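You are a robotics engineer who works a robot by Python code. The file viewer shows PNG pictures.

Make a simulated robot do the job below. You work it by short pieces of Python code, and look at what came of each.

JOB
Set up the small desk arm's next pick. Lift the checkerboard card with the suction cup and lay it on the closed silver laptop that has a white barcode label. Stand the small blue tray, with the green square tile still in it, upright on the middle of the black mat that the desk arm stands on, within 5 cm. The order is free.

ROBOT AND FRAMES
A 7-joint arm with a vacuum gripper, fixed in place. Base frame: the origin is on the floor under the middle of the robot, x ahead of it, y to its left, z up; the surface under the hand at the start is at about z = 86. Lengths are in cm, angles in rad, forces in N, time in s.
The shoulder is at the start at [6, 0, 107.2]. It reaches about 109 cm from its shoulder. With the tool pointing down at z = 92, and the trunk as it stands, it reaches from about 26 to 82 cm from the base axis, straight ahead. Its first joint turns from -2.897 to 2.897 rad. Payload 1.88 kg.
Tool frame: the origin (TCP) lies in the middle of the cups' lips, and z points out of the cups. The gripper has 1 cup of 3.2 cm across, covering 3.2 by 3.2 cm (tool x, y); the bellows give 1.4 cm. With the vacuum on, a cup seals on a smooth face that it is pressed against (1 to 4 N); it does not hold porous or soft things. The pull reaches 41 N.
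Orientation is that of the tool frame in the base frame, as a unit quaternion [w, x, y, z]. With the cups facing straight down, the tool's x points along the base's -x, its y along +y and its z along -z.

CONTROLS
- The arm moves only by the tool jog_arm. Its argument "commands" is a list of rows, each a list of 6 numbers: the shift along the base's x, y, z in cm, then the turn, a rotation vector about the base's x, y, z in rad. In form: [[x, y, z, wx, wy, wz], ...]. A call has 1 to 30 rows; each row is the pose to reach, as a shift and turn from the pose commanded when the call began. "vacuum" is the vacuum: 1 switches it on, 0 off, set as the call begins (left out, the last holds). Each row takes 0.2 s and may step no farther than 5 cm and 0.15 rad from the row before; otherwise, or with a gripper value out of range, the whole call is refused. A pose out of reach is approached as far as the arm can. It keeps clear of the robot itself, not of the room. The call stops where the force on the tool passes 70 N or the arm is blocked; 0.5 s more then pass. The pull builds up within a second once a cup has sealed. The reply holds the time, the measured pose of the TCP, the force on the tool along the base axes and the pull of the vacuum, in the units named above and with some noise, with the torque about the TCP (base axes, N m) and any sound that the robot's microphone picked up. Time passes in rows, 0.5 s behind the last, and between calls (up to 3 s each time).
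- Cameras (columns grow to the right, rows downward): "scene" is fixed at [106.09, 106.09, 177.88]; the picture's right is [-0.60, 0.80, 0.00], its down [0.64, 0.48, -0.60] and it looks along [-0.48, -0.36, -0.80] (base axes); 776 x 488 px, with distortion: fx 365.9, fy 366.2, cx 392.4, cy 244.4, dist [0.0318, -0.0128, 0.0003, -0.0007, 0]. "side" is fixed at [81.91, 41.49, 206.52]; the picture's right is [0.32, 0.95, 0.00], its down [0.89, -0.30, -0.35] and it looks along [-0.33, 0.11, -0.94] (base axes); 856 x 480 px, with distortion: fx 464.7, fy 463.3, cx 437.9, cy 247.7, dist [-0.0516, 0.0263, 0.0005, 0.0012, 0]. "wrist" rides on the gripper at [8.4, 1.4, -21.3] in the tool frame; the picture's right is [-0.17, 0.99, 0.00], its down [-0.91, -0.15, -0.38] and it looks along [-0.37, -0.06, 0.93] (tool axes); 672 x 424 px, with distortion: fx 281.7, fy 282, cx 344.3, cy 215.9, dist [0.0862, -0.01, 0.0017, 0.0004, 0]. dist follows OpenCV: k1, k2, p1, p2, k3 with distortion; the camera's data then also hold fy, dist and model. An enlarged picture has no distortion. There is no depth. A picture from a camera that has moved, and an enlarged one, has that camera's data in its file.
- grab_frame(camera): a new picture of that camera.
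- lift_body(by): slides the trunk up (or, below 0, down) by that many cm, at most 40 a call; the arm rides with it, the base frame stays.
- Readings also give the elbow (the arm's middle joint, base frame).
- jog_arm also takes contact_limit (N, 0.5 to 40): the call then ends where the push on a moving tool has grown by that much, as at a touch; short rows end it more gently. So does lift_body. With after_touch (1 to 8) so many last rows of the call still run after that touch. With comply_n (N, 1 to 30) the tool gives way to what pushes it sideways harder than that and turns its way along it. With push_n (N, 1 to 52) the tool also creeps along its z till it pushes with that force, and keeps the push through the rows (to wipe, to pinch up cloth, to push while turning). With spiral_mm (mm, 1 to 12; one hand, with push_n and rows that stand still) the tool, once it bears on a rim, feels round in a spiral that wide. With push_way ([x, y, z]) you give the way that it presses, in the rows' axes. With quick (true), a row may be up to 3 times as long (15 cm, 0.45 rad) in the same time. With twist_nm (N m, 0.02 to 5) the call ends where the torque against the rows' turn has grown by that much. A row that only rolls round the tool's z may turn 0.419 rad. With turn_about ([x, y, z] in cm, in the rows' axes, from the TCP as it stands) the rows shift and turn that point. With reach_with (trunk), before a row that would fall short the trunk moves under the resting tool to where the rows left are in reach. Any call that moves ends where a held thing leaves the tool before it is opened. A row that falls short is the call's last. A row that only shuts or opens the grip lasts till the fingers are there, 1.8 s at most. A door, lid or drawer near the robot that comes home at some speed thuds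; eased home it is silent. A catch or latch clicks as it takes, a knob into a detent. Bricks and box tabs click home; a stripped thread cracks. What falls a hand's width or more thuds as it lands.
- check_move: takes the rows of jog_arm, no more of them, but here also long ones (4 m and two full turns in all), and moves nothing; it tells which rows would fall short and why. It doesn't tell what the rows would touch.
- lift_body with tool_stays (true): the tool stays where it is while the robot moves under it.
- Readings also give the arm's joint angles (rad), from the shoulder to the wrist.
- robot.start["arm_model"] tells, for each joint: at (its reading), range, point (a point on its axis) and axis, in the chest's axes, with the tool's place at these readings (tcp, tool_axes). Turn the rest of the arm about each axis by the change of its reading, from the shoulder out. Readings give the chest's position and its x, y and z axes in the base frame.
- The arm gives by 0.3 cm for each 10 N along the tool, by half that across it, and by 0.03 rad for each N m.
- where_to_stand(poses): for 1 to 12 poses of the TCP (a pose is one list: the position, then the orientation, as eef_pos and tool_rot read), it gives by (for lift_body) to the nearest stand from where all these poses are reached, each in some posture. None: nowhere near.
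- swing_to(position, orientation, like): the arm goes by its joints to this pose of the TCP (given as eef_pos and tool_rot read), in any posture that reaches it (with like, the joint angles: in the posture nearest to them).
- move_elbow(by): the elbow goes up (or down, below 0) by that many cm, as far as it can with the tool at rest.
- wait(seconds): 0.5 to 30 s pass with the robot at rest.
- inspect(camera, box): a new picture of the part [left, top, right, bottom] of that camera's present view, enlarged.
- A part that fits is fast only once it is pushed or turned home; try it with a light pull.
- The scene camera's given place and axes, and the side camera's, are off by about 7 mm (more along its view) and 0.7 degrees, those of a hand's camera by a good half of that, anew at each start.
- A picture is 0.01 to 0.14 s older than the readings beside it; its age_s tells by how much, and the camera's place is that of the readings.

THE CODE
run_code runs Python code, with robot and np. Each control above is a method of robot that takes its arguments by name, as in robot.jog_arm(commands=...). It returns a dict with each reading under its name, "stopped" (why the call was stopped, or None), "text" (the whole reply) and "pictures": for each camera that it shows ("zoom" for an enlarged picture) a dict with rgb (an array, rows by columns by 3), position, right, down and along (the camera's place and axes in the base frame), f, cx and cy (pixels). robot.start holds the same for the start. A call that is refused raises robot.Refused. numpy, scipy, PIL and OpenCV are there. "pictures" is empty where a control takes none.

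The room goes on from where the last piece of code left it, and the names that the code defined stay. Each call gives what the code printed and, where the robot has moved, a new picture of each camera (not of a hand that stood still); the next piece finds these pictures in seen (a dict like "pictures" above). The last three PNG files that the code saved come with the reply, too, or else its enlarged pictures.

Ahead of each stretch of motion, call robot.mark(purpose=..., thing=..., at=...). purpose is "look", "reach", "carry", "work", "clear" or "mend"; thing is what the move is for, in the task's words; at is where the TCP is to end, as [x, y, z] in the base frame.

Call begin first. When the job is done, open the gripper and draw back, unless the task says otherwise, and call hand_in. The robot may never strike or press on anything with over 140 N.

Request:
begin()

```text
The code runs in /workdir/runs/start0.
time: 0.0
eef_pos: [5.86, 38.75, 117.01]
tool_rot: [0.0, 0.001, 1.0, 0.0]
wrist_force: [-0.1, -0.9, 0.1]
moment: [0.0, -0.02, 0.0]
pull: 0.0
joint angles: [-1.573, -0.122, 0.054, 1.719, -0.562, 1.798, 1.012]
elbow: [6.03, 0.12, 147.09]
trunk travel left (down, up): [-51.5, 7.5]
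chest position: [-0.05, 0.04, 107.08]
chest axes: [[1.0, 0.0, 0.0004], [0.0, 1.0, -0.0008], [-0.0004, 0.0008, 1.0]]
at 0 s; pictures: scene, wrist, side
```

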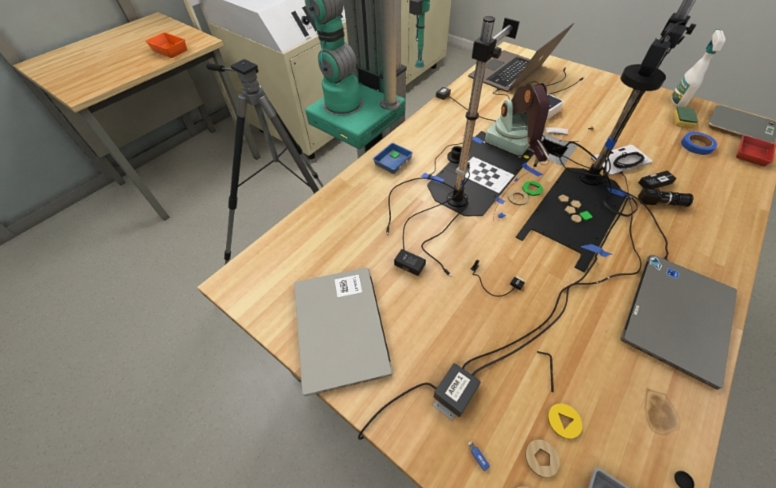

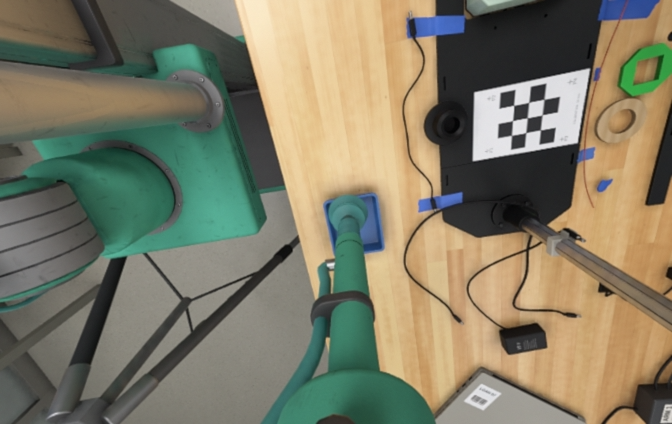

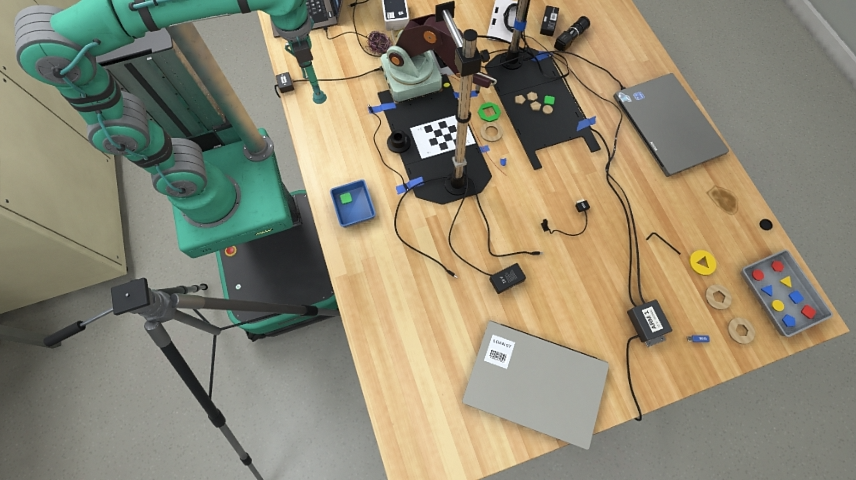

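```python
print(robot.start.keys())
print(robot.start['arm_model'])
for k,p in robot.start['pictures'].items():
    print(k,{a:(b if a!='rgb' else b.shape) for a,b in p.items()})
from PIL import Image
def insp(cam,box,name):
    r=robot.inspect(camera=cam,box=box)
    p=r['pictures']['zoom']
    Image.fromarray(p['rgb']).save(name+'.png')
    print(name,{a:(b if a!='rgb' else b.shape) for a,b in p.items()})
    return p
z1=insp('side',[350,10,550,210],'z1')
z2=insp('scene',[400,60,600,230],'z2')
z3=insp('side',[310,165,400,240],'z3')
```

```text
dict_keys(['stopped', 'text', 'time', 'eef_pos', 'tool_rot', 'wrist_force', 'moment', 'pull', 'joint angles', 'elbow', 'trunk travel left (down, up)', 'chest position', 'chest axes', 'pictures', 'arm_model'])
{'at': [-1.57307, -0.1213, 0.05341, 1.71967, -0.56165, 1.79856, 1.01142], 'range': [[-2.86234, 2.86234], [-1.46608, 2.05949], [-0.45379, 1.65806], [0.03491, 2.56563], [-2.86234, 2.86234], [-2.86234, 2.86234], [-3.00197, 3.00197]], 'point': [[6.04, -0.08, -17.25], [6.05, -0.09, 0.06], [6.06, -2.51, 19.74], [6.06, 0.08, 39.79], [6.04, 12.59, 42.75], [5.98, 38.52, 40.66], [5.97, 38.52, 33.66]], 'axis': [[-0.0004, 0.0008, -1.0], [-1.0, -0.0023, 0.0004], [-1.0, -0.0023, 0.0004], [-1.0, -0.0023, 0.0004], [-0.0023, 0.9968, -0.08], [-0.7342, 0.46, -0.4994], [-0.0006, 0.0008, -1.0]], 'slides': [False, False, False, False, False, False, False], 'tcp': [5.96, 38.54, 10.06], 'tool_axes': [[-1.0, 0.0002, 0.0006], [0.0002, 1.0, 0.0008], [-0.0006, 0.0008, -1.0]]}
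scene {'position': array([106.09, 106.09, 177.88]), 'right': array([-0.6011,  0.7992,  0.    ]), 'down': array([ 0.6376,  0.4795, -0.6029]), 'along': array([-0.4818, -0.3624, -0.7978]), 'f': 365.9, 'cx': 392.4, 'cy': 244.4, 'fy': 366.2, 'dist': array([ 0.0318, -0.0128,  0.0003, -0.0007,  0.    ]), 'model': 'radial', 'age_s': 0.074, 'rgb': (488, 776, 3)}
wrist {'position': array([ -2.64,  40.11, 138.32]), 'right': array([ 1.656e-01,  9.862e-01, -5.000e-04]), 'down': array([ 0.9145, -0.1535,  0.3743]), 'along': array([ 0.369 , -0.0625, -0.9273]), 'f': 281.7, 'cx': 344.3, 'cy': 215.9, 'fy': 282.0, 'dist': array([ 0.0862, -0.01  ,  0.0017,  0.0004,  0.    ]), 'model': 'radial', 'age_s': 0.046, 'rgb': (424, 672, 3)}
side {'position': array([ 81.91,  41.49, 206.52]), 'right': array([0.3226, 0.9465, 0.    ]), 'down': array([ 0.8879, -0.3026, -0.3464]), 'along': array([-0.3279,  0.1117, -0.9381]), 'f': 464.7, 'cx': 437.9, 'cy': 247.7, 'fy': 463.3, 'dist': array([-0.0516,  0.0263,  0.0005,  0.0012,  0.    ]), 'model': 'radial', 'age_s': 0.07, 'rgb': (480, 856, 3)}
z1 {'position': array([ 81.91,  41.49, 206.52]), 'right': array([0.3226, 0.9465, 0.    ]), 'down': array([ 0.8879, -0.3026, -0.3464]), 'along': array([-0.3279,  0.1117, -0.9381]), 'f': 1090.7, 'cx': 399.6, 'cy': 567.7, 'age_s': 0.07, 'rgb': (479, 856, 3)}
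z2 {'position': array([106.09, 106.09, 177.88]), 'right': array([-0.6011,  0.7992,  0.    ]), 'down': array([ 0.6376,  0.4795, -0.6029]), 'along': array([-0.4818, -0.3624, -0.7978]), 'f': 1057.2, 'cx': 79.2, 'cy': 528.7, 'age_s': 0.074, 'rgb': (487, 776, 3)}
z3 {'position': array([ 81.91,  41.49, 206.52]), 'right': array([0.3226, 0.9465, 0.    ]), 'down': array([ 0.8879, -0.3026, -0.3464]), 'along': array([-0.3279,  0.1117, -0.9381]), 'f': 2937.8, 'cx': 954.7, 'cy': 527.8, 'age_s': 0.07, 'rgb': (479, 856, 3)}
at 0 s; pictures: z1.png, z2.png, z3.png
```

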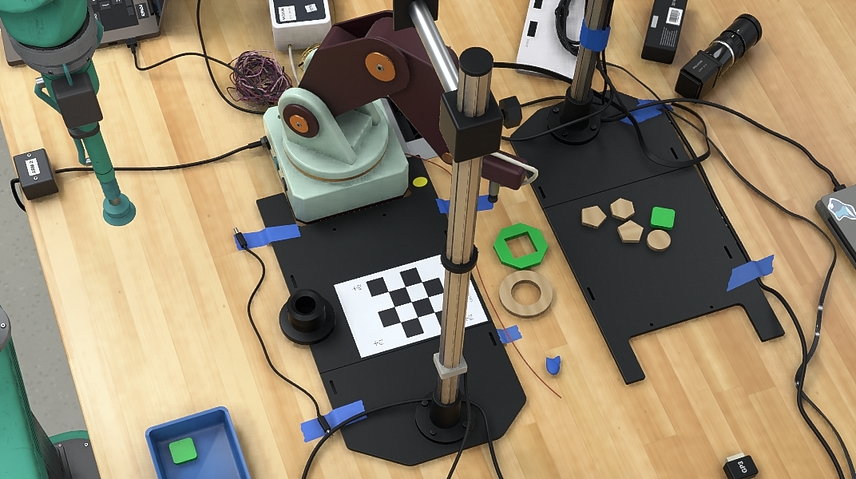

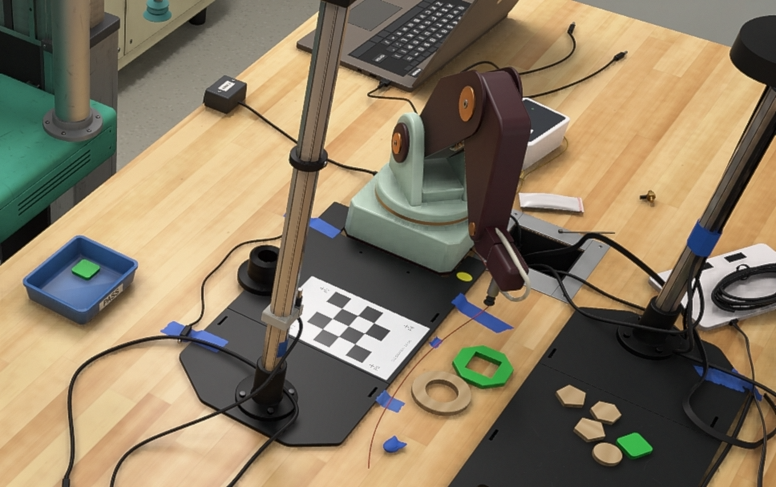

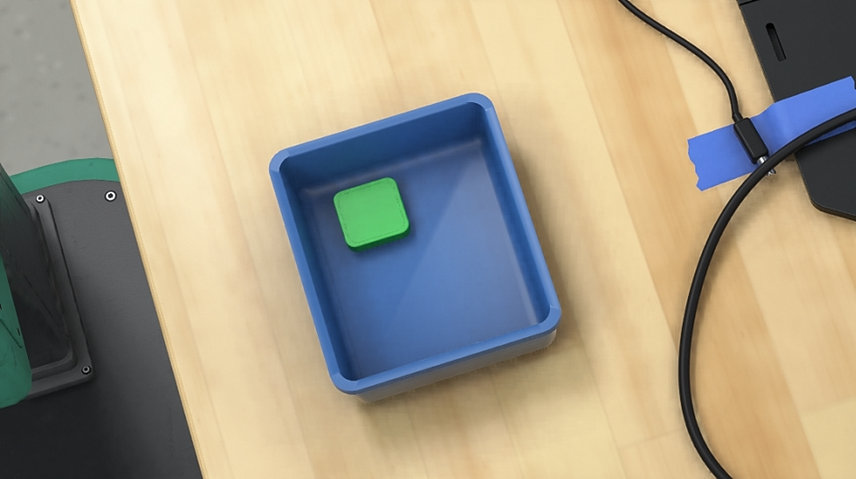

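```python
import cv2
def ray(p,u,v):
    fy=p.get('fy',p['f'])
    K=np.array([[p['f'],0,p['cx']],[0,fy,p['cy']],[0,0,1.]])
    d=np.array(p.get('dist',np.zeros(5)),float)
    xy=cv2.undistortPoints(np.array([[[u,v]]],float),K,d)[0,0]
    r=xy[0]*np.array(p['right'])+xy[1]*np.array(p['down'])+np.array(p['along'])
    return np.array(p['position'],float),r/np.linalg.norm(r)
def onz(p,u,v,z):
    o,r=ray(p,u,v); return o+r*(z-o[2])/r[2]
def proj(p,X):
    X=np.atleast_2d(np.array(X,float))-np.array(p['position'])
    R=np.array([p['right'],p['down'],p['along']])
    c=X@R.T
    fy=p.get('fy',p['f'])
    K=np.array([[p['f'],0,p['cx']],[0,fy,p['cy']],[0,0,1.]])
    d=np.array(p.get('dist',np.zeros(5)),float)
    return cv2.projectPoints(c,np.zeros(3),np.zeros(3),K,d)[0][:,0]
def tri(*obs):
    A=np.zeros((3,3));b=np.zeros(3);rs=[]
    for p,u,v in obs:
        o,r=ray(p,u,v);M=np.eye(3)-np.outer(r,r);A+=M;b+=M@o;rs.append((o,M))
    X=np.linalg.solve(A,b)
    return X.round(2),[round(float(np.linalg.norm(M@(X-o))),2) for o,M in rs]
S0=robot.start['pictures']
z4=insp('scene',[380,0,560,120],'z4')
z5=insp('side',[400,0,520,110],'z5')
z6=insp('wrist',[400,0,672,250],'z6')
```

```text
z4 {'position': array([106.09, 106.09, 177.88]), 'right': array([-0.6011,  0.7992,  0.    ]), 'down': array([ 0.6376,  0.4795, -0.6029]), 'along': array([-0.4818, -0.3624, -0.7978]), 'f': 1508.7, 'cx': 70.3, 'cy': 996.0, 'age_s': 0.074, 'rgb': (487, 776, 3)}
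z5 {'position': array([ 81.91,  41.49, 206.52]), 'right': array([0.3226, 0.9465, 0.    ]), 'down': array([ 0.8879, -0.3026, -0.3464]), 'along': array([-0.3279,  0.1117, -0.9381]), 'f': 1965.9, 'cx': 333.8, 'cy': 1066.2, 'age_s': 0.07, 'rgb': (479, 856, 3)}
z6 {'position': array([ -2.64,  40.11, 138.32]), 'right': array([ 1.656e-01,  9.862e-01, -5.000e-04]), 'down': array([ 0.9145, -0.1535,  0.3743]), 'along': array([ 0.369 , -0.0625, -0.9273]), 'f': 494.4, 'cx': 92.9, 'cy': 362.9, 'age_s': 0.046, 'rgb': (422, 672, 3)}
at 0 s; pictures: z4.png, z5.png, z6.png
```

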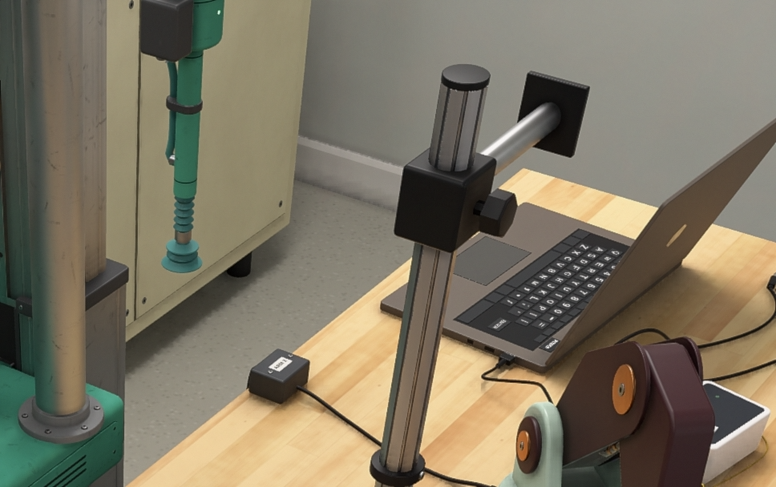

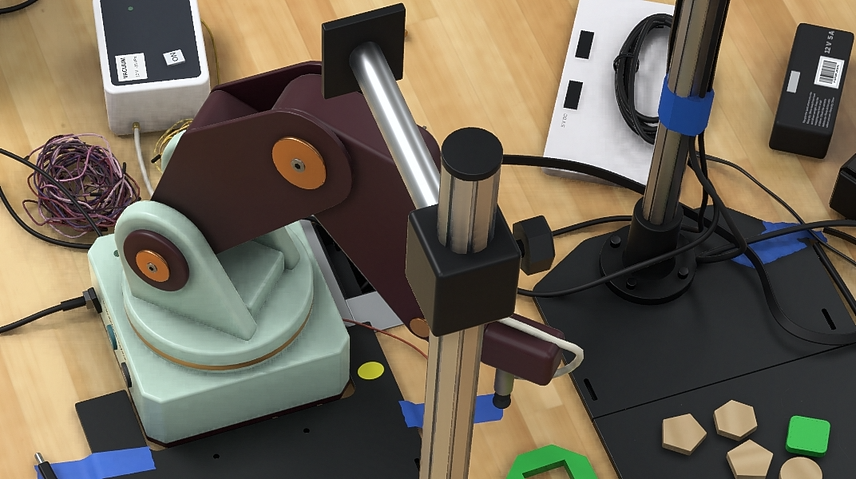

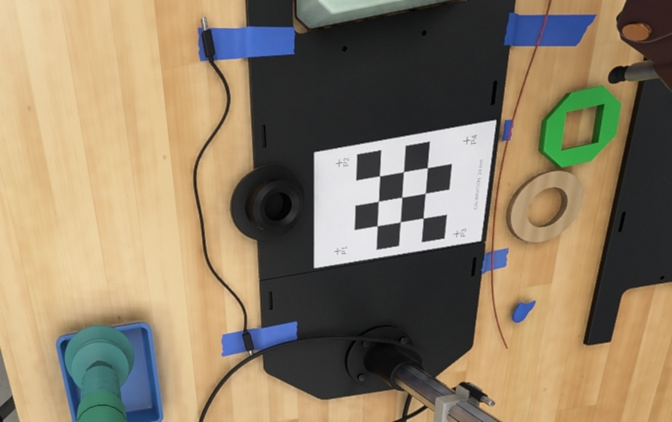

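```python
print('card corners')
print('P2',tri((z1,334,286),(z2,311,277),(z6,314,152)))
print('P1',tri((z1,361,357),(z6,314,267)))
print('P4',tri((z2,430,327),(z6,496,120)))
print('P3',tri((z1,488,320),(z2,388,381),(z6,481,241)))
print('pole top',tri((z4,466,75),(z5,472,150)))
print('plate centre',tri((z4,553,115),(z5,364,50)))
print('plate corners',tri((z4,529,71),(z5,323,22)),tri((z4,590,87),(z5,404,4)), tri((z4,573,157),(z5,403,79)))
print('pole base',tri((z1,444,418),(z2,266,394),(z6,380,358)))
print('clamp block',tri((z4,403,166),(z5,437,272)),tri((z4,464,182),(z5,518,252)),tri((z4,453,251),(z5,514,315)))
print('knob',tri((z4,502,213),(z5,538,243)))
print('cup tip',tri((z4,181,264),(z1,119,213)))
print('orange elbow',tri((z4,623,388),(z5,298,165)))
print('orange shoulder',tri((z4,524,443),(z5,151,266)))
print('desk arm tip',tri((z2,489,302),(z5,501,402),(z6,616,75)))
print('lens thing top',tri((z1,307,305),(z2,264,255),(z6,278,205)))
print('green tile',tri((z3,370,211),(z2,86,267)))
print('tray rim corners',tri((z3,276,155),(z2,80,236)),tri((z3,484,94),(z2,139,262)),tri((z3,560,323),(z2,84,309)),tri((z3,342,393),(z2,22,279)))
print('yellow dot',tri((z5,370,370),(z2,465,276)))
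print('mat hole',tri((z1,334,229),(z6,345,48)),tri((z1,387,214),(z6,424,33)))
z7=insp('side',[440,300,630,460],'z7')
z8=insp('scene',[280,255,410,405],'z8')
z9=insp('side',[0,0,360,260],'z9')
```

```text
card corners
P2 (array([-0.86, 61.98, 85.27]), [1.49, 1.93, 0.82])
P1 (array([11.25, 60.81, 86.39]), [0.49, 0.49])
P4 (array([-0.73, 79.97, 85.85]), [1.26, 1.26])
P3 (array([10.73, 79.19, 85.5 ]), [1.43, 1.89, 0.84])
pole top (array([ 21.06,  68.72, 141.7 ]), [0.73, 0.73])
plate centre (array([  7.04,  68.86, 134.88]), [0.89, 0.89])
plate corners (array([  7.05,  66.74, 136.99]), [0.79, 0.79]) (array([  7.13,  70.81, 137.01]), [0.88, 0.88]) (array([  7.34,  70.86, 132.93]), [0.97, 0.97])
pole base (array([22.25, 68.83, 86.2 ]), [1.47, 1.81, 0.6])
clamp block (array([ 22.82,  66.72, 137.01]), [0.71, 0.71]) (array([ 22.93,  70.57, 137.14]), [0.81, 0.81]) (array([ 23.01,  70.72, 133.28]), [0.88, 0.88])
knob (array([ 21.09,  72.45, 135.23]), [0.85, 0.85])
cup tip (array([  2.21,  38.31, 113.98]), [1.13, 1.13])
orange elbow (array([-14.21,  72.23, 107.01]), [1.31, 1.31])
orange shoulder (array([-20.38,  62.99,  95.03]), [1.48, 1.48])
desk arm tip (array([-2.92, 84.5 , 91.05]), [1.84, 1.51, 0.79])
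lens thing top (array([ 3.29, 56.98, 89.14]), [1.2, 1.58, 0.62])
green tile (array([13.6 , 36.15, 83.  ]), [1.43, 1.43])
tray rim corners (array([10.39, 32.79, 84.7 ]), [1.35, 1.35]) (array([10.63, 42.87, 85.17]), [1.42, 1.42]) (array([23.3 , 42.98, 85.84]), [1.48, 1.48]) (array([23.38, 32.78, 85.71]), [1.49, 1.49])
yellow dot (array([-16.49,  78.49,  82.44]), [1.47, 1.47])
mat hole (array([-8.13, 63.34, 86.93]), [0.48, 0.48]) (array([-8.24, 70.59, 86.63]), [0.25, 0.25])
z7 {'position': array([ 81.91,  41.49, 206.52]), 'right': array([0.3226, 0.9465, 0.    ]), 'down': array([ 0.8879, -0.3026, -0.3464]), 'along': array([-0.3279,  0.1117, -0.9381]), 'f': 1361.1, 'cx': 139.9, 'cy': -153.8, 'age_s': 0.07, 'rgb': (479, 856, 3)}
z8 {'position': array([106.09, 106.09, 177.88]), 'right': array([-0.6011,  0.7992,  0.    ]), 'down': array([ 0.6376,  0.4795, -0.6029]), 'along': array([-0.4818, -0.3624, -0.7978]), 'f': 1197.1, 'cx': 542.4, 'cy': -34.7, 'age_s': 0.074, 'rgb': (487, 776, 3)}
z9 {'position': array([ 81.91,  41.49, 206.52]), 'right': array([0.3226, 0.9465, 0.    ]), 'down': array([ 0.8879, -0.3026, -0.3464]), 'along': array([-0.3279,  0.1117, -0.9381]), 'f': 831.0, 'cx': 821.6, 'cy': 456.8, 'age_s': 0.07, 'rgb': (479, 856, 3)}
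at 0 s; pictures: z7.png, z8.png, z9.png
```

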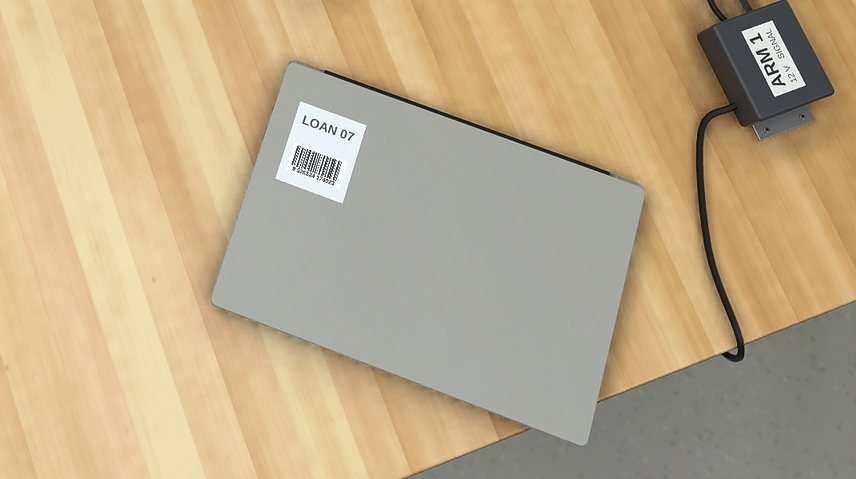

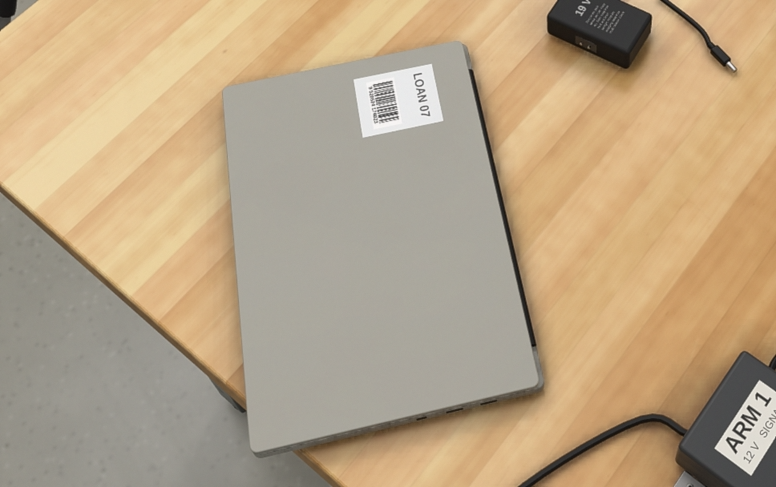

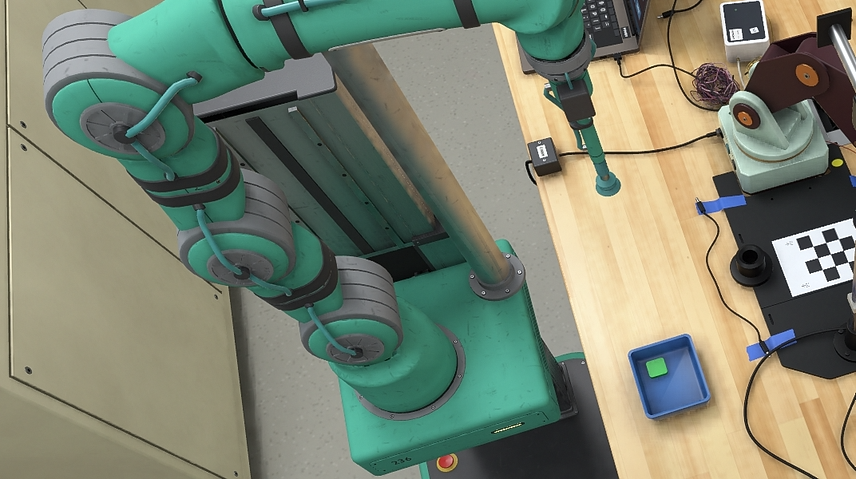

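```python
a1=insp('side',[260,0,380,115],'a1')
a2=insp('scene',[380,0,470,80],'a2')
a3=insp('wrist',[300,175,410,265],'a3')
```

```text
a1 {'position': array([ 81.91,  41.49, 206.52]), 'right': array([0.3226, 0.9465, 0.    ]), 'down': array([ 0.8879, -0.3026, -0.3464]), 'along': array([-0.3279,  0.1117, -0.9381]), 'f': 1861.6, 'cx': 908.5, 'cy': 1015.1, 'age_s': 0.07, 'rgb': (479, 856, 3)}
a2 {'position': array([106.09, 106.09, 177.88]), 'right': array([-0.6011,  0.7992,  0.    ]), 'down': array([ 0.6376,  0.4795, -0.6029]), 'along': array([-0.4818, -0.3624, -0.7978]), 'f': 2277.7, 'cx': 185.7, 'cy': 1503.6, 'age_s': 0.074, 'rgb': (487, 776, 3)}
a3 {'position': array([ -2.64,  40.11, 138.32]), 'right': array([ 1.656e-01,  9.862e-01, -5.000e-04]), 'down': array([ 0.9145, -0.1535,  0.3743]), 'along': array([ 0.369 , -0.0625, -0.9273]), 'f': 1327.6, 'cx': 286.1, 'cy': 192.1, 'age_s': 0.046, 'rgb': (422, 672, 3)}
at 0 s; pictures: a1.png, a2.png, a3.png
```

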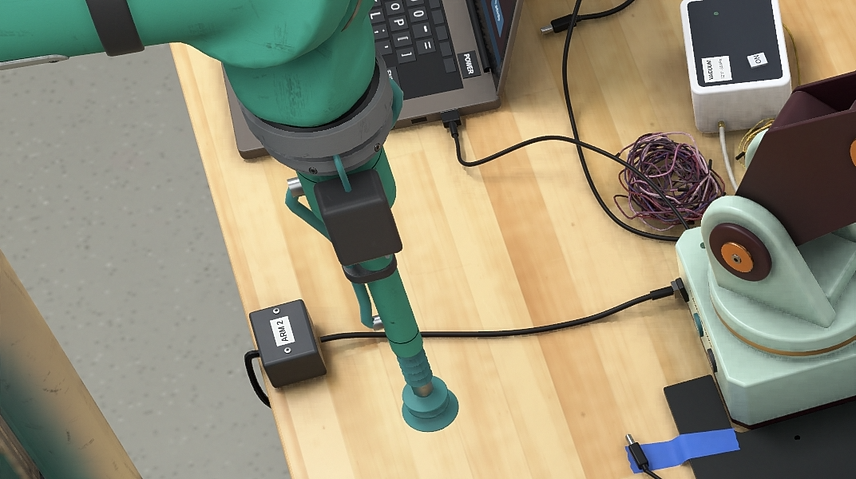

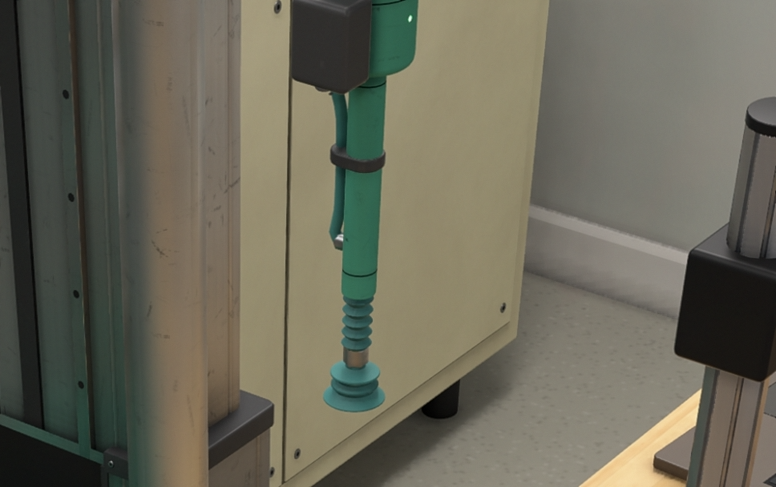

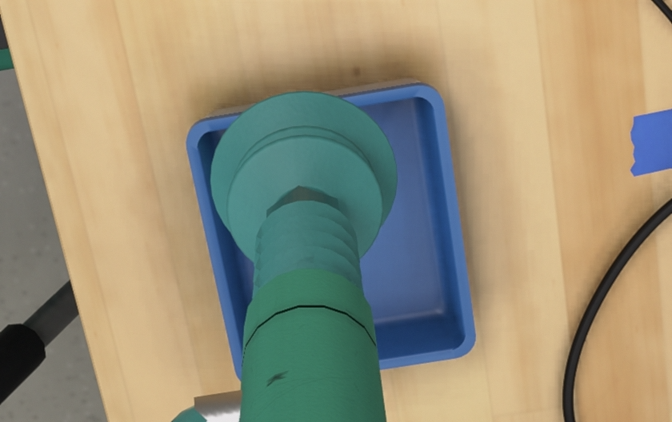

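```python
b1=insp('side',[375,90,515,210],'b1')
b2=insp('scene',[415,135,545,222],'b2')
b3=insp('scene',[362,135,425,178],'b3')
```

```text
b1 {'position': array([ 81.91,  41.49, 206.52]), 'right': array([0.3226, 0.9465, 0.    ]), 'down': array([ 0.8879, -0.3026, -0.3464]), 'along': array([-0.3279,  0.1117, -0.9381]), 'f': 1831.5, 'cx': 400.0, 'cy': 628.0, 'age_s': 0.07, 'rgb': (479, 856, 3)}
b2 {'position': array([106.09, 106.09, 177.88]), 'right': array([-0.6011,  0.7992,  0.    ]), 'down': array([ 0.6376,  0.4795, -0.6029]), 'along': array([-0.4818, -0.3624, -0.7978]), 'f': 2056.3, 'cx': -102.4, 'cy': 612.8, 'age_s': 0.074, 'rgb': (487, 776, 3)}
b3 {'position': array([106.09, 106.09, 177.88]), 'right': array([-0.6011,  0.7992,  0.    ]), 'down': array([ 0.6376,  0.4795, -0.6029]), 'along': array([-0.4818, -0.3624, -0.7978]), 'f': 4170.0, 'cx': 375.2, 'cy': 1242.9, 'age_s': 0.074, 'rgb': (487, 776, 3)}
at 0 s; pictures: b1.png, b2.png, b3.png
```

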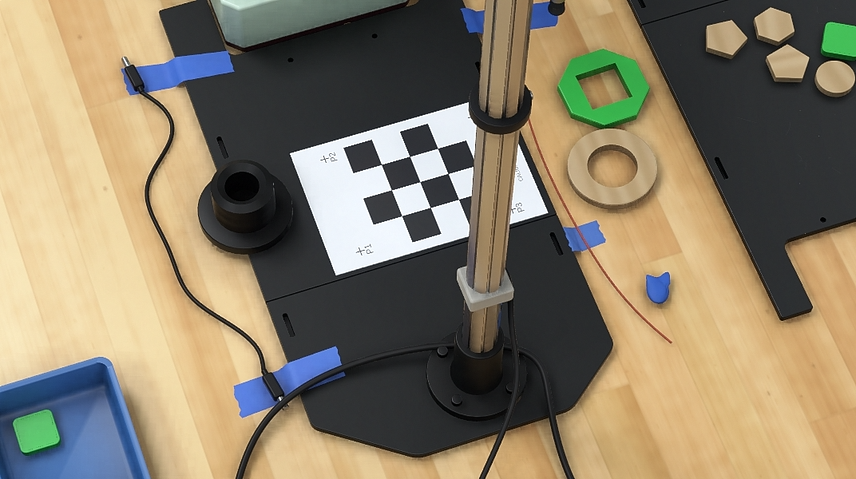

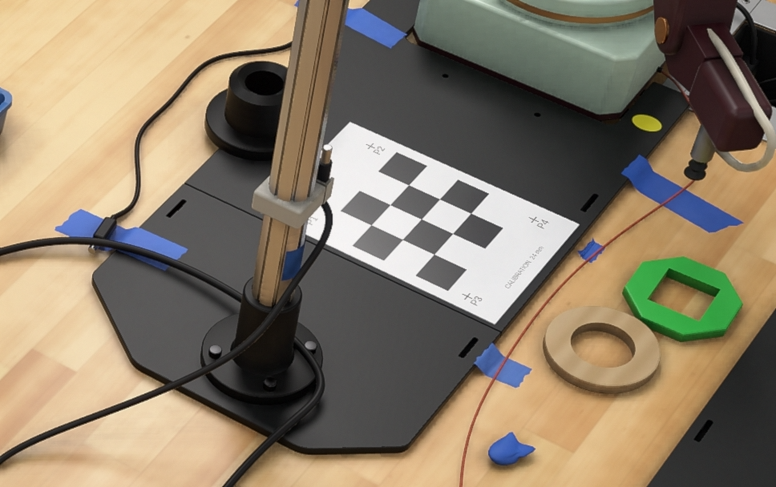

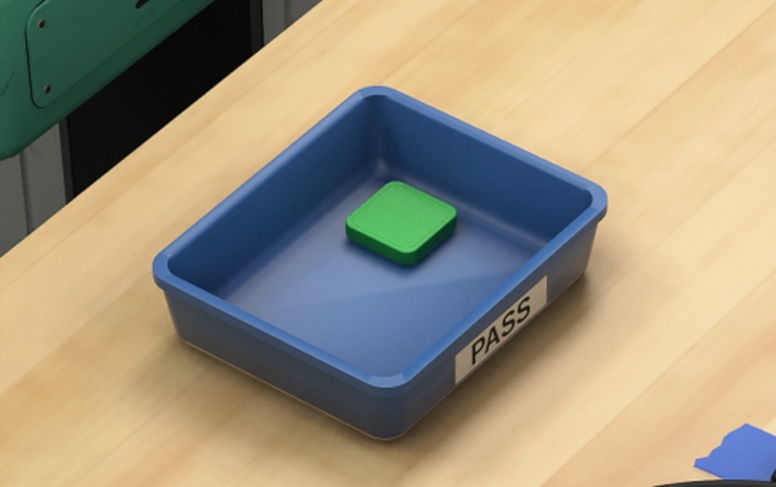

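```python
c1=insp('side',[355,20,475,125],'c1')
c2=insp('scene',[465,85,585,175],'c2')
c3=insp('wrist',[430,300,672,424],'c3')
```

```text
c1 {'position': array([ 81.91,  41.49, 206.52]), 'right': array([0.3226, 0.9465, 0.    ]), 'down': array([ 0.8879, -0.3026, -0.3464]), 'along': array([-0.3279,  0.1117, -0.9381]), 'f': 2061.1, 'cx': 531.7, 'cy': 1026.9, 'age_s': 0.07, 'rgb': (479, 856, 3)}
c2 {'position': array([106.09, 106.09, 177.88]), 'right': array([-0.6011,  0.7992,  0.    ]), 'down': array([ 0.6376,  0.4795, -0.6029]), 'along': array([-0.4818, -0.3624, -0.7978]), 'f': 1992.4, 'cx': -329.3, 'cy': 862.2, 'age_s': 0.074, 'rgb': (487, 776, 3)}
c3 {'position': array([ -2.64,  40.11, 138.32]), 'right': array([ 1.656e-01,  9.862e-01, -5.000e-04]), 'down': array([ 0.9145, -0.1535,  0.3743]), 'along': array([ 0.369 , -0.0625, -0.9273]), 'f': 866.2, 'cx': -251.1, 'cy': -210.7, 'age_s': 0.046, 'rgb': (422, 672, 3)}
at 0 s; pictures: c1.png, c2.png, c3.png
```

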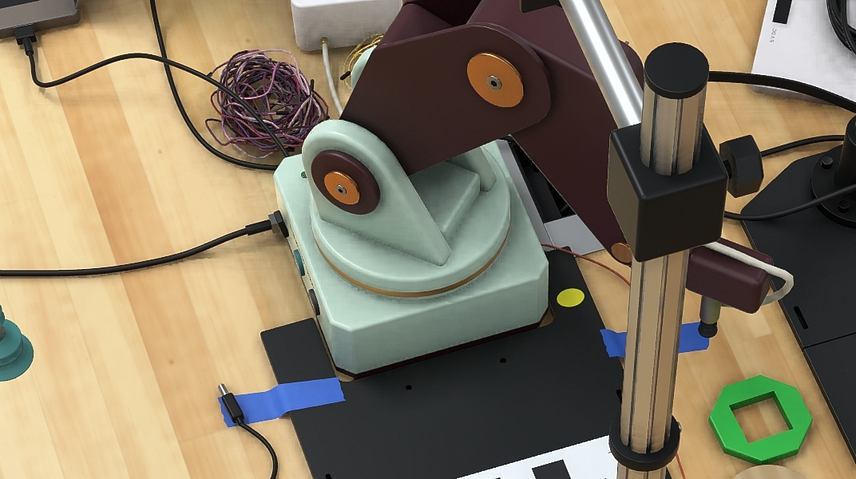

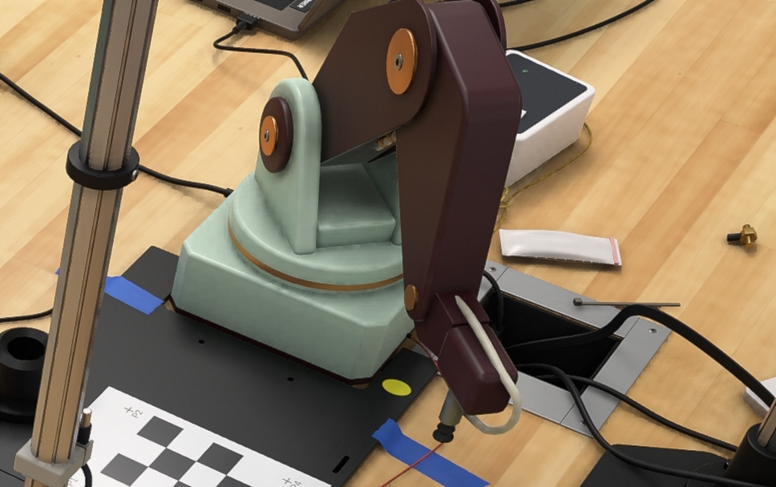

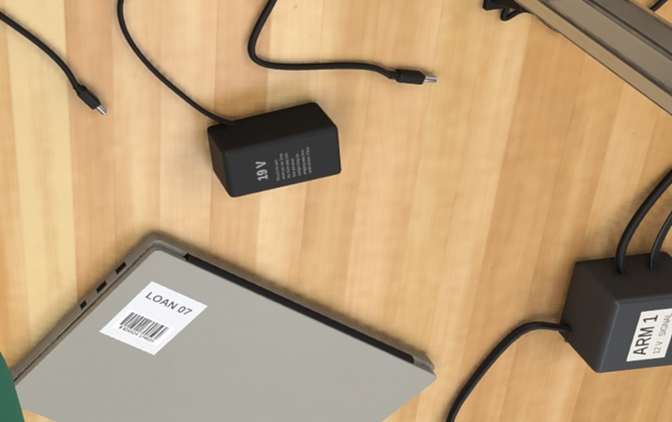

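```python
from scipy.optimize import least_squares
from scipy.spatial.transform import Rotation as Rot
def camname(p):
    x=p['position'][0]
    return 'scene' if abs(x-106.09)<.01 else 'side' if abs(x-81.91)<.01 else 'wrist'
F={
'P2':[(b1,291,154),(b2,350,123),(z6,314,152)],
'P1':[(b1,336,275),(z6,314,267)],
'P4':[(b2,580,223),(z6,496,120)],
'P3':[(b1,548,214),(b2,499,325),(z6,481,241)],
'x2':[(b1,325,159),(b2,370,146),(z6,339,162)],
'h1':[(b1,290.5,60),(b2,445,76),(z6,345,48)],
'h2':[(b1,374.5,36),(b2,537.5,115),(z6,424,33)],
'yel':[(c1,570,297),(b2,647,123)],
'lab1':[(z7,299,101),(z8,432,64),(c3,151,281)],
'lab2':[(z7,366,125),(z8,443,121),(c3,208,305)],
'lab3':[(z7,343,203),(z8,362,137),(c3,154,355)],
'lab4':[(z7,276,180),(z8,353,79),(c3,99,331)],
'ptop':[(z4,466,75),(z5,472,150)],
'pl1':[(z4,529,71),(z5,323,22)],
'pl2':[(z4,590,87),(z5,404,4)],
'elb':[(c1,494,83),(c2,398,62)],
'sho':[(c1,341,189),(c2,267,136)],
'tip':[(c1,708,330),(c2,443,434),(z6,616,75)],
'tile':[(z3,371,212),(b3,401,216)],
'arm2':[(a1,281,330),(z4,280,364)],
'wire':[(b1,671,342),(z6,507,348)],
'cup':[(a1,430,409),(a2,354,397),(a3,304,179)],
}
names=list(F)
cams=['scene','side','wrist']
def corr(p,c):
    q=dict(p);R=np.array([p['right'],p['down'],p['along']]).T
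    q['position']=np.array(p['position'])+R@c[:3]
    R2=R@Rot.from_rotvec(c[3:]).as_matrix()
    q['right'],q['down'],q['along']=R2.T
    return q
X0=np.array([tri(*F[n])[0] for n in names])
def res(x):
    C={c:x[6*i:6*i+6] for i,c in enumerate(cams)};X=x[18:].reshape(-1,3);r=[]
    for n,P in zip(names,X):
        for p,u,v in F[n]:
            s=max(1.0,p['f']/1500)
            r+=list((proj(corr(p,C[camname(p)]),P)[0]-[u,v])/s)
    for c in cams:
        k=.55 if c=='wrist' else 1
        r+=list(C[c][:3]/(np.array([.6,.6,1.])*k))+list(C[c][3:]/(.011*k))
    r+=list((X[names.index('cup')]-[5.86,38.75,117.01])/.1)
    zz=[X[names.index(n)][2] for n in ['P1','P2','P3','P4','x2','h1','h2','yel']]
    r+=list((np.array(zz)-np.mean(zz))/.1)
    zz=[X[names.index(n)][2] for n in ['lab1','lab2','lab3','lab4']]
    r+=list((np.array(zz)-np.mean(zz))/.1)
    r.append((X[names.index('wire')][2]-86.1)/.5)
    return np.array(r)
sol=least_squares(res,np.r_[np.zeros(18),X0.ravel()],loss='soft_l1')
CC={c:sol.x[6*i:6*i+6] for i,c in enumerate(cams)}
np.set_printoptions(suppress=True,precision=3)
print(CC);print(np.abs(sol.fun).max(),np.sqrt((sol.fun**2).mean()))
for n,P in zip(names,sol.x[18:].reshape(-1,3)):print(n,P.round(2))
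def cc(p): return corr(p,CC[camname(p)])
def T(*obs): return tri(*[(cc(p),u,v) for p,u,v in obs])
def Z(p,u,v,z): return onz(cc(p),u,v,z).round(2)
```

```text
{'scene': array([ 0.191,  0.284,  0.31 ,  0.007, -0.021, -0.002]), 'side': array([0.005, 0.059, 0.378, 0.004, 0.005, 0.003]), 'wrist': array([-0.217,  0.132, -0.524, -0.004, -0.001,  0.005])}
2.3777497308926017 0.44673812056663864
P2 [ 0.16 61.32 86.61]
P1 [11.49 61.25 86.63]
P4 [ 0.2  78.27 86.7 ]
P3 [11.65 78.3  86.64]
x2 [ 1.48 63.66 86.65]
h1 [-8.16 64.03 86.62]
h2 [-8.15 71.03 86.63]
yel [-11.81  77.31  86.62]
lab1 [67.04 61.82 87.66]
lab2 [70.84 66.51 87.66]
lab3 [76.28 62.07 87.7 ]
lab4 [72.54 57.43 87.65]
ptop [ 22.94  68.25 142.82]
pl1 [  9.61  66.25 138.42]
pl2 [  9.63  70.22 138.39]
elb [-10.14  71.34 109.77]
sho [-15.57  62.41  98.58]
tip [-1.85 83.49 92.29]
tile [16.97 36.61 86.98]
arm2 [-29.16  28.69  88.82]
wire [24.74 83.08 86.12]
cup [  5.86  38.76 117.  ]
at 0 s; pictures: none, as the robot has not moved
```

```python
print('tray rim',T((z3,276,155),(b3,375,88)),T((z3,486,97),(b3,604,196)),T((z3,558,323),(b3,386,386)),T((z3,340,391),(b3,156,266)))
print('tray bottom near corner',Z(b3,388,438,86.2),Z(b3,180,338,86.2),Z(b3,585,272,86.2))
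print('tile corners',[Z(z3,*q,87.0) for q in [(333,194),(394,176),(410,230),(349,249)]])
print('tile corners',[Z(b3,*q,87.0) for q in [(392,179),(460,207),(411,254),(342,224)]])
print('mat', [Z(b1,*q,86.6) for q in [(159,10),(267,301),(311,425),(417,455),(571,407),(613,345)]], Z(c1,261,333,86.6),Z(c1,572,250,86.6), Z(c2,153,246,86.6),Z(c2,441,371,86.6))
print('mat b2',[Z(b2,*q,86.6) for q in [(93,277),(135,365),(303,450),(408,447)]])
print('laptop',[Z(z7,*q,87.66) for q in [(290,59),(647,186),(587,447),(210,301)]],[Z(z8,*q,87.66) for q in [(466,40),(544,385),(251,455),(222,87)]])
print('lens',T((b1,241,184),(b2,264,80),(z6,278,205)), 'base',[Z(b1,*q,87.0) for q in [(198,210),(293,205),(246,248)]],[Z(z6,*q,87.0) for q in [(231,204),(305,200),(268,241)]])
print('plate',T((z4,573,157),(z5,403,79)))
print('block',T((z4,403,166),(z5,437,272)),T((z4,464,182),(z5,518,252)),T((z4,453,251),(z5,514,315)))
print('pole ring',T((b1,500,106),(c2,103,160)),'clip',T((b1,485,285),(b2,292,195)))
print('pole base',[Z(b1,*q,87.0) for q in [(427,375),(526,370),(476,418)]])
print('desk arm base', Z(c1,345,378,86.6),Z(c1,545,322,86.6), T((c1,622,253),(c2,411,297)))
print('hand box',T((a1,336,266),(a2,291,75)),T((a1,402,250),(a2,341,93)))
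for n,(p,u,v,z) in {'flangeL':(a1,243,115,140.6),'flangeR':(a1,394,80,140.6),'box tl':(a1,316,183,138.5),'box tr':(a1,378,168,138.5),'hose':(a1,287,195,135)}.items(): print(n,Z(p,u,v,z))
AM=robot.start['arm_model']
def fk(q,chest=np.array([-0.05,0.04,107.08])):
    P=np.array(AM['point']+[AM['tcp']],float);A=np.array(AM['axis'],float);Tl=np.array(AM['tool_axes'],float)
    for i in range(7):
        R=Rot.from_rotvec(A[i]/np.linalg.norm(A[i])*(q[i]-AM['at'][i]))
        P[i+1:]=R.apply(P[i+1:]-P[i])+P[i]
        if i<6: A[i+1:]=R.apply(A[i+1:])
        Tl=R.apply(Tl)
    return P+chest,A,Tl
d1=insp('side',[0,0,340,130],'d1')
d2=insp('scene',[280,0,450,150],'d2')
```

```text
tray rim (array([14.06, 33.38, 89.03]), [0.07, 0.07]) (array([14.31, 43.07, 89.19]), [0.0, 0.0]) (array([26.01, 42.99, 89.13]), [0.02, 0.02]) (array([25.82, 33.21, 88.92]), [0.14, 0.14])
tray bottom near corner [25.29 42.48 86.2 ] [25.54 33.97 86.2 ] [14.81 42.74 86.2 ]
tile corners [array([15.57, 35.21, 87.  ]), array([15.59, 38.05, 87.  ]), array([18.44, 38.01, 87.  ]), array([18.47, 35.18, 87.  ])]
tile corners [array([15.6 , 35.19, 87.  ]), array([15.41, 37.94, 87.  ]), array([18.33, 38.1 , 87.  ]), array([18.49, 35.29, 87.  ])]
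mat [array([-16.14,  55.58,  86.6 ]), array([11.93, 55.68, 86.6 ]), array([22.8 , 55.58, 86.6 ]), array([27.58, 62.07, 86.6 ]), array([27.58, 73.98, 86.6 ]), array([23.8 , 78.75, 86.6 ])] [-16.    55.57  86.6 ] [-15.75  78.83  86.6 ] [-16.04  55.66  86.6 ] [-15.28  79.    86.6 ]
mat b2 [array([23. , 55.9, 86.6]), array([27.86, 62.35, 86.6 ]), array([27.72, 74.15, 86.6 ]), array([23.8 , 78.96, 86.6 ])]
laptop [array([63.31, 62.35, 87.66]), array([83.39, 87.12, 87.66]), array([100.19,  73.42,  87.66]), array([79.95, 48.77, 87.66])] [array([63.27, 62.68, 87.66]), array([83.47, 87.21, 87.66]), array([100.32,  73.49,  87.66]), array([80.11, 48.72, 87.66])]
lens (array([ 4.01, 56.4 , 90.31]), [0.03, 0.05, 0.03]) base [array([ 2.94, 53.07, 87.  ]), array([ 4.86, 60.03, 87.  ]), array([ 7.31, 55.52, 87.  ])] [array([ 3.55, 52.9 , 87.  ]), array([ 4.43, 60.21, 87.  ]), array([ 7.85, 56.42, 87.  ])]
plate (array([  9.86,  70.25, 134.44]), [0.08, 0.08])
block (array([ 24.72,  66.27, 138.29]), [0.06, 0.06]) (array([ 24.77,  70.05, 138.35]), [0.04, 0.04]) (array([ 24.9 ,  70.18, 134.61]), [0.08, 0.08])
pole ring (array([ 23.08,  68.24, 119.16]), [0.12, 0.12]) clip (array([23.04, 68.33, 99.76]), [0.15, 0.15])
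pole base [array([21.88, 64.83, 87.  ]), array([23.85, 71.83, 87.  ]), array([26.35, 67.03, 87.  ])]
desk arm base [-10.39  60.05  86.6 ] [-10.38  74.9   86.6 ] (array([-4.59, 78.05, 98.77]), [0.05, 0.05])
hand box (array([  9.75,  36.99, 133.22]), [0.11, 0.11]) (array([ 10.11,  40.24, 133.36]), [0.0, 0.0])
flangeL [  7.28  35.33 140.6 ]
flangeR [  7.46  42.36 140.6 ]
box tl [ 10.05  37.48 138.5 ]
box tr [ 10.1   40.41 138.5 ]
hose [  6.61  35.77 135.  ]
d1 {'position': array([ 81.91,  41.49, 206.52]), 'right': array([0.323, 0.947, 0.   ]), 'down': array([ 0.888, -0.303, -0.346]), 'along': array([-0.328,  0.112, -0.938]), 'f': 1128.7, 'cx': 1095.4, 'cy': 624.6, 'age_s': 0.07, 'rgb': (479, 856, 3)}
d2 {'position': array([106.09, 106.09, 177.88]), 'right': array([-0.601,  0.799,  0.   ]), 'down': array([ 0.638,  0.479, -0.603]), 'along': array([-0.482, -0.362, -0.798]), 'f': 1208.1, 'cx': 477.5, 'cy': 797.3, 'age_s': 0.074, 'rgb': (487, 776, 3)}
at 0 s; pictures: d1.png, d2.png
```

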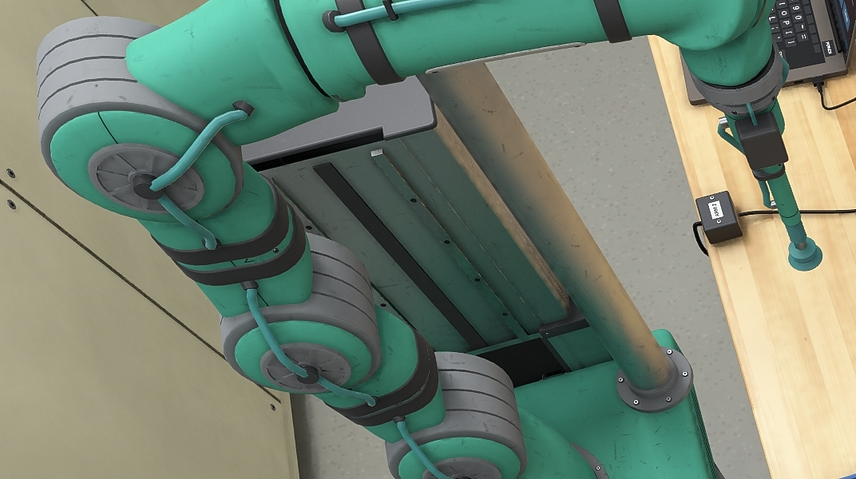

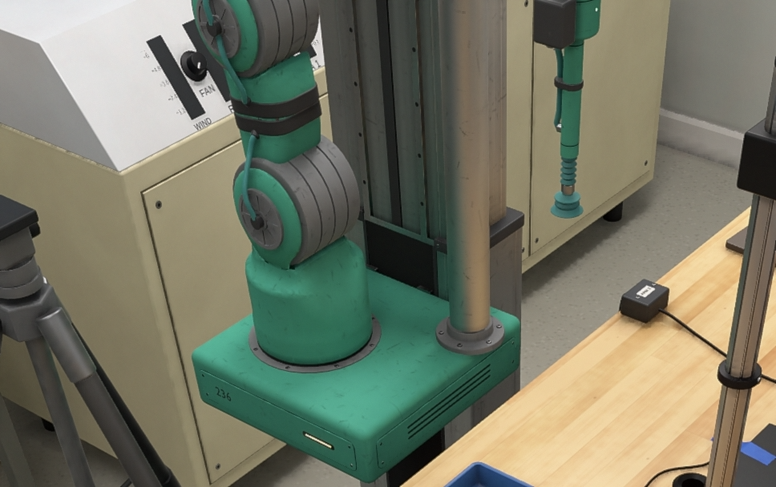

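```python
R0=Rot.from_quat([0,1,0,0])  # x,y,z,w : cups down
def quat(R):
    x,y,z,w=R.as_quat();return [float(w),float(x),float(y),float(z)]
def Rq(q): return Rot.from_quat([q[1],q[2],q[3],q[0]])
A_=np.array([63.3,62.5]);D_=np.array([80.03,48.75]);B_=np.array([83.43,87.16])
u_=(B_-A_)/np.linalg.norm(B_-A_);v_=np.array([u_[1],-u_[0]])
print(u_,v_,np.degrees(np.arctan2(u_[1],u_[0])),np.linalg.norm(D_-A_))
def Rtool(yaw,tilt):
    return Rot.from_rotvec(np.r_[v_,0]*np.radians(tilt))*Rot.from_euler('z',yaw,degrees=True)*R0
print(Rtool(0,20).apply([0,0,1]))
p0=np.array(robot.start['eef_pos'])
print(robot.where_to_stand(poses=[[81.8,67.9,87.8]+quat(R0)])['text'])
pn=(A_+D_)/2+u_*4
print(pn,robot.where_to_stand(poses=[[*pn,87.8]+quat(R0)])['text'])
for s in [4,5,7]:
  for tilt in [20,23,26,29,32]:
    P=np.r_[(A_+D_)/2+u_*s,88.7];R=Rtool(111,tilt)
    r=robot.check_move(commands=[[25,8,-15,0,0,1.2],list(P-p0)+list((R*R0.inv()).as_rotvec())])
    print(s,tilt,P.round(1),np.linalg.norm(P-R.apply([0,0,30.6])-[6,0,107.14]).round(1),r['text'])
print('tripod',T((S0['scene'],245,66),(S0['side'],130,294)))
```

```text
[0.632 0.775] [ 0.775 -0.632] 50.775179560095076 21.65537808490076
[ 0.216  0.265 -0.94 ]
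by: None
[74.194 58.724] by: None
4 20 [74.2 58.7 88.7] 80.4 would fall short: row 2 (row 2: the arm is stretched; short by 2.6 cm and 0.035 rad; no clear posture reaches the last pose from here; it does with the tool turned by [0.192, -0.471, -0.087] rad about the base axes; with reach_with the robot looks for a place from which the rows are in reach)
4 23 [74.2 58.7 88.7] 78.9 every row is in reach
4 26 [74.2 58.7 88.7] 77.4 every row is in reach
4 29 [74.2 58.7 88.7] 75.9 every row is in reach
4 32 [74.2 58.7 88.7] 74.5 every row is in reach
5 20 [74.8 59.5 88.7] 81.3 would fall short: row 2 (row 2: the arm is stretched; short by 4.1 cm and 0.07 rad; no clear posture reaches the last pose from here; it does with the tool turned by [0.192, -0.471, -0.087] rad about the base axes; with reach_with the robot looks for a place from which the rows are in reach)
5 23 [74.8 59.5 88.7] 79.8 would fall short: row 2 (row 2: the arm is stretched; short by 1.8 cm and 0.035 rad; no clear posture reaches the last pose from here; it does with the tool turned by [0.105, -0.244, -0.052] rad about the base axes; with reach_with the robot looks for a place from which the rows are in reach)
5 26 [74.8 59.5 88.7] 78.3 every row is in reach
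5 29 [74.8 59.5 88.7] 76.9 every row is in reach
5 32 [74.8 59.5 88.7] 75.4 every row is in reach
7 20 [76.1 61.  88.7] 83.3 would fall short: row 2 (row 2: the arm is stretched; short by 6.8 cm and 0.122 rad; no clear posture reaches the last pose from here; it does with the tool turned by [0.192, -0.471, -0.087] rad about the base axes; with reach_with the robot looks for a place from which the rows are in reach)
7 23 [76.1 61.  88.7] 81.8 would fall short: row 2 (row 2: the arm is stretched; short by 4.7 cm and 0.07 rad; no clear posture reaches the last pose from here; it does with the tool turned by [0.192, -0.471, -0.105] rad about the base axes; with reach_with the robot looks for a place from which the rows are in reach)
7 26 [76.1 61.  88.7] 80.3 would fall short: row 2 (row 2: the arm is stretched; short by 2.5 cm and 0.035 rad; no clear posture reaches the last pose from here; it does with the tool turned by [0.209, -0.471, -0.122] rad about the base axes; with reach_with the robot looks for a place from which the rows are in reach)
7 29 [76.1 61.  88.7] 78.8 every row is in reach
7 32 [76.1 61.  88.7] 77.4 every row is in reach
tripod (array([ 39.12,  -9.73, 115.74]), [0.01, 0.01])
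at 0 s; pictures: scene, wrist, side
```

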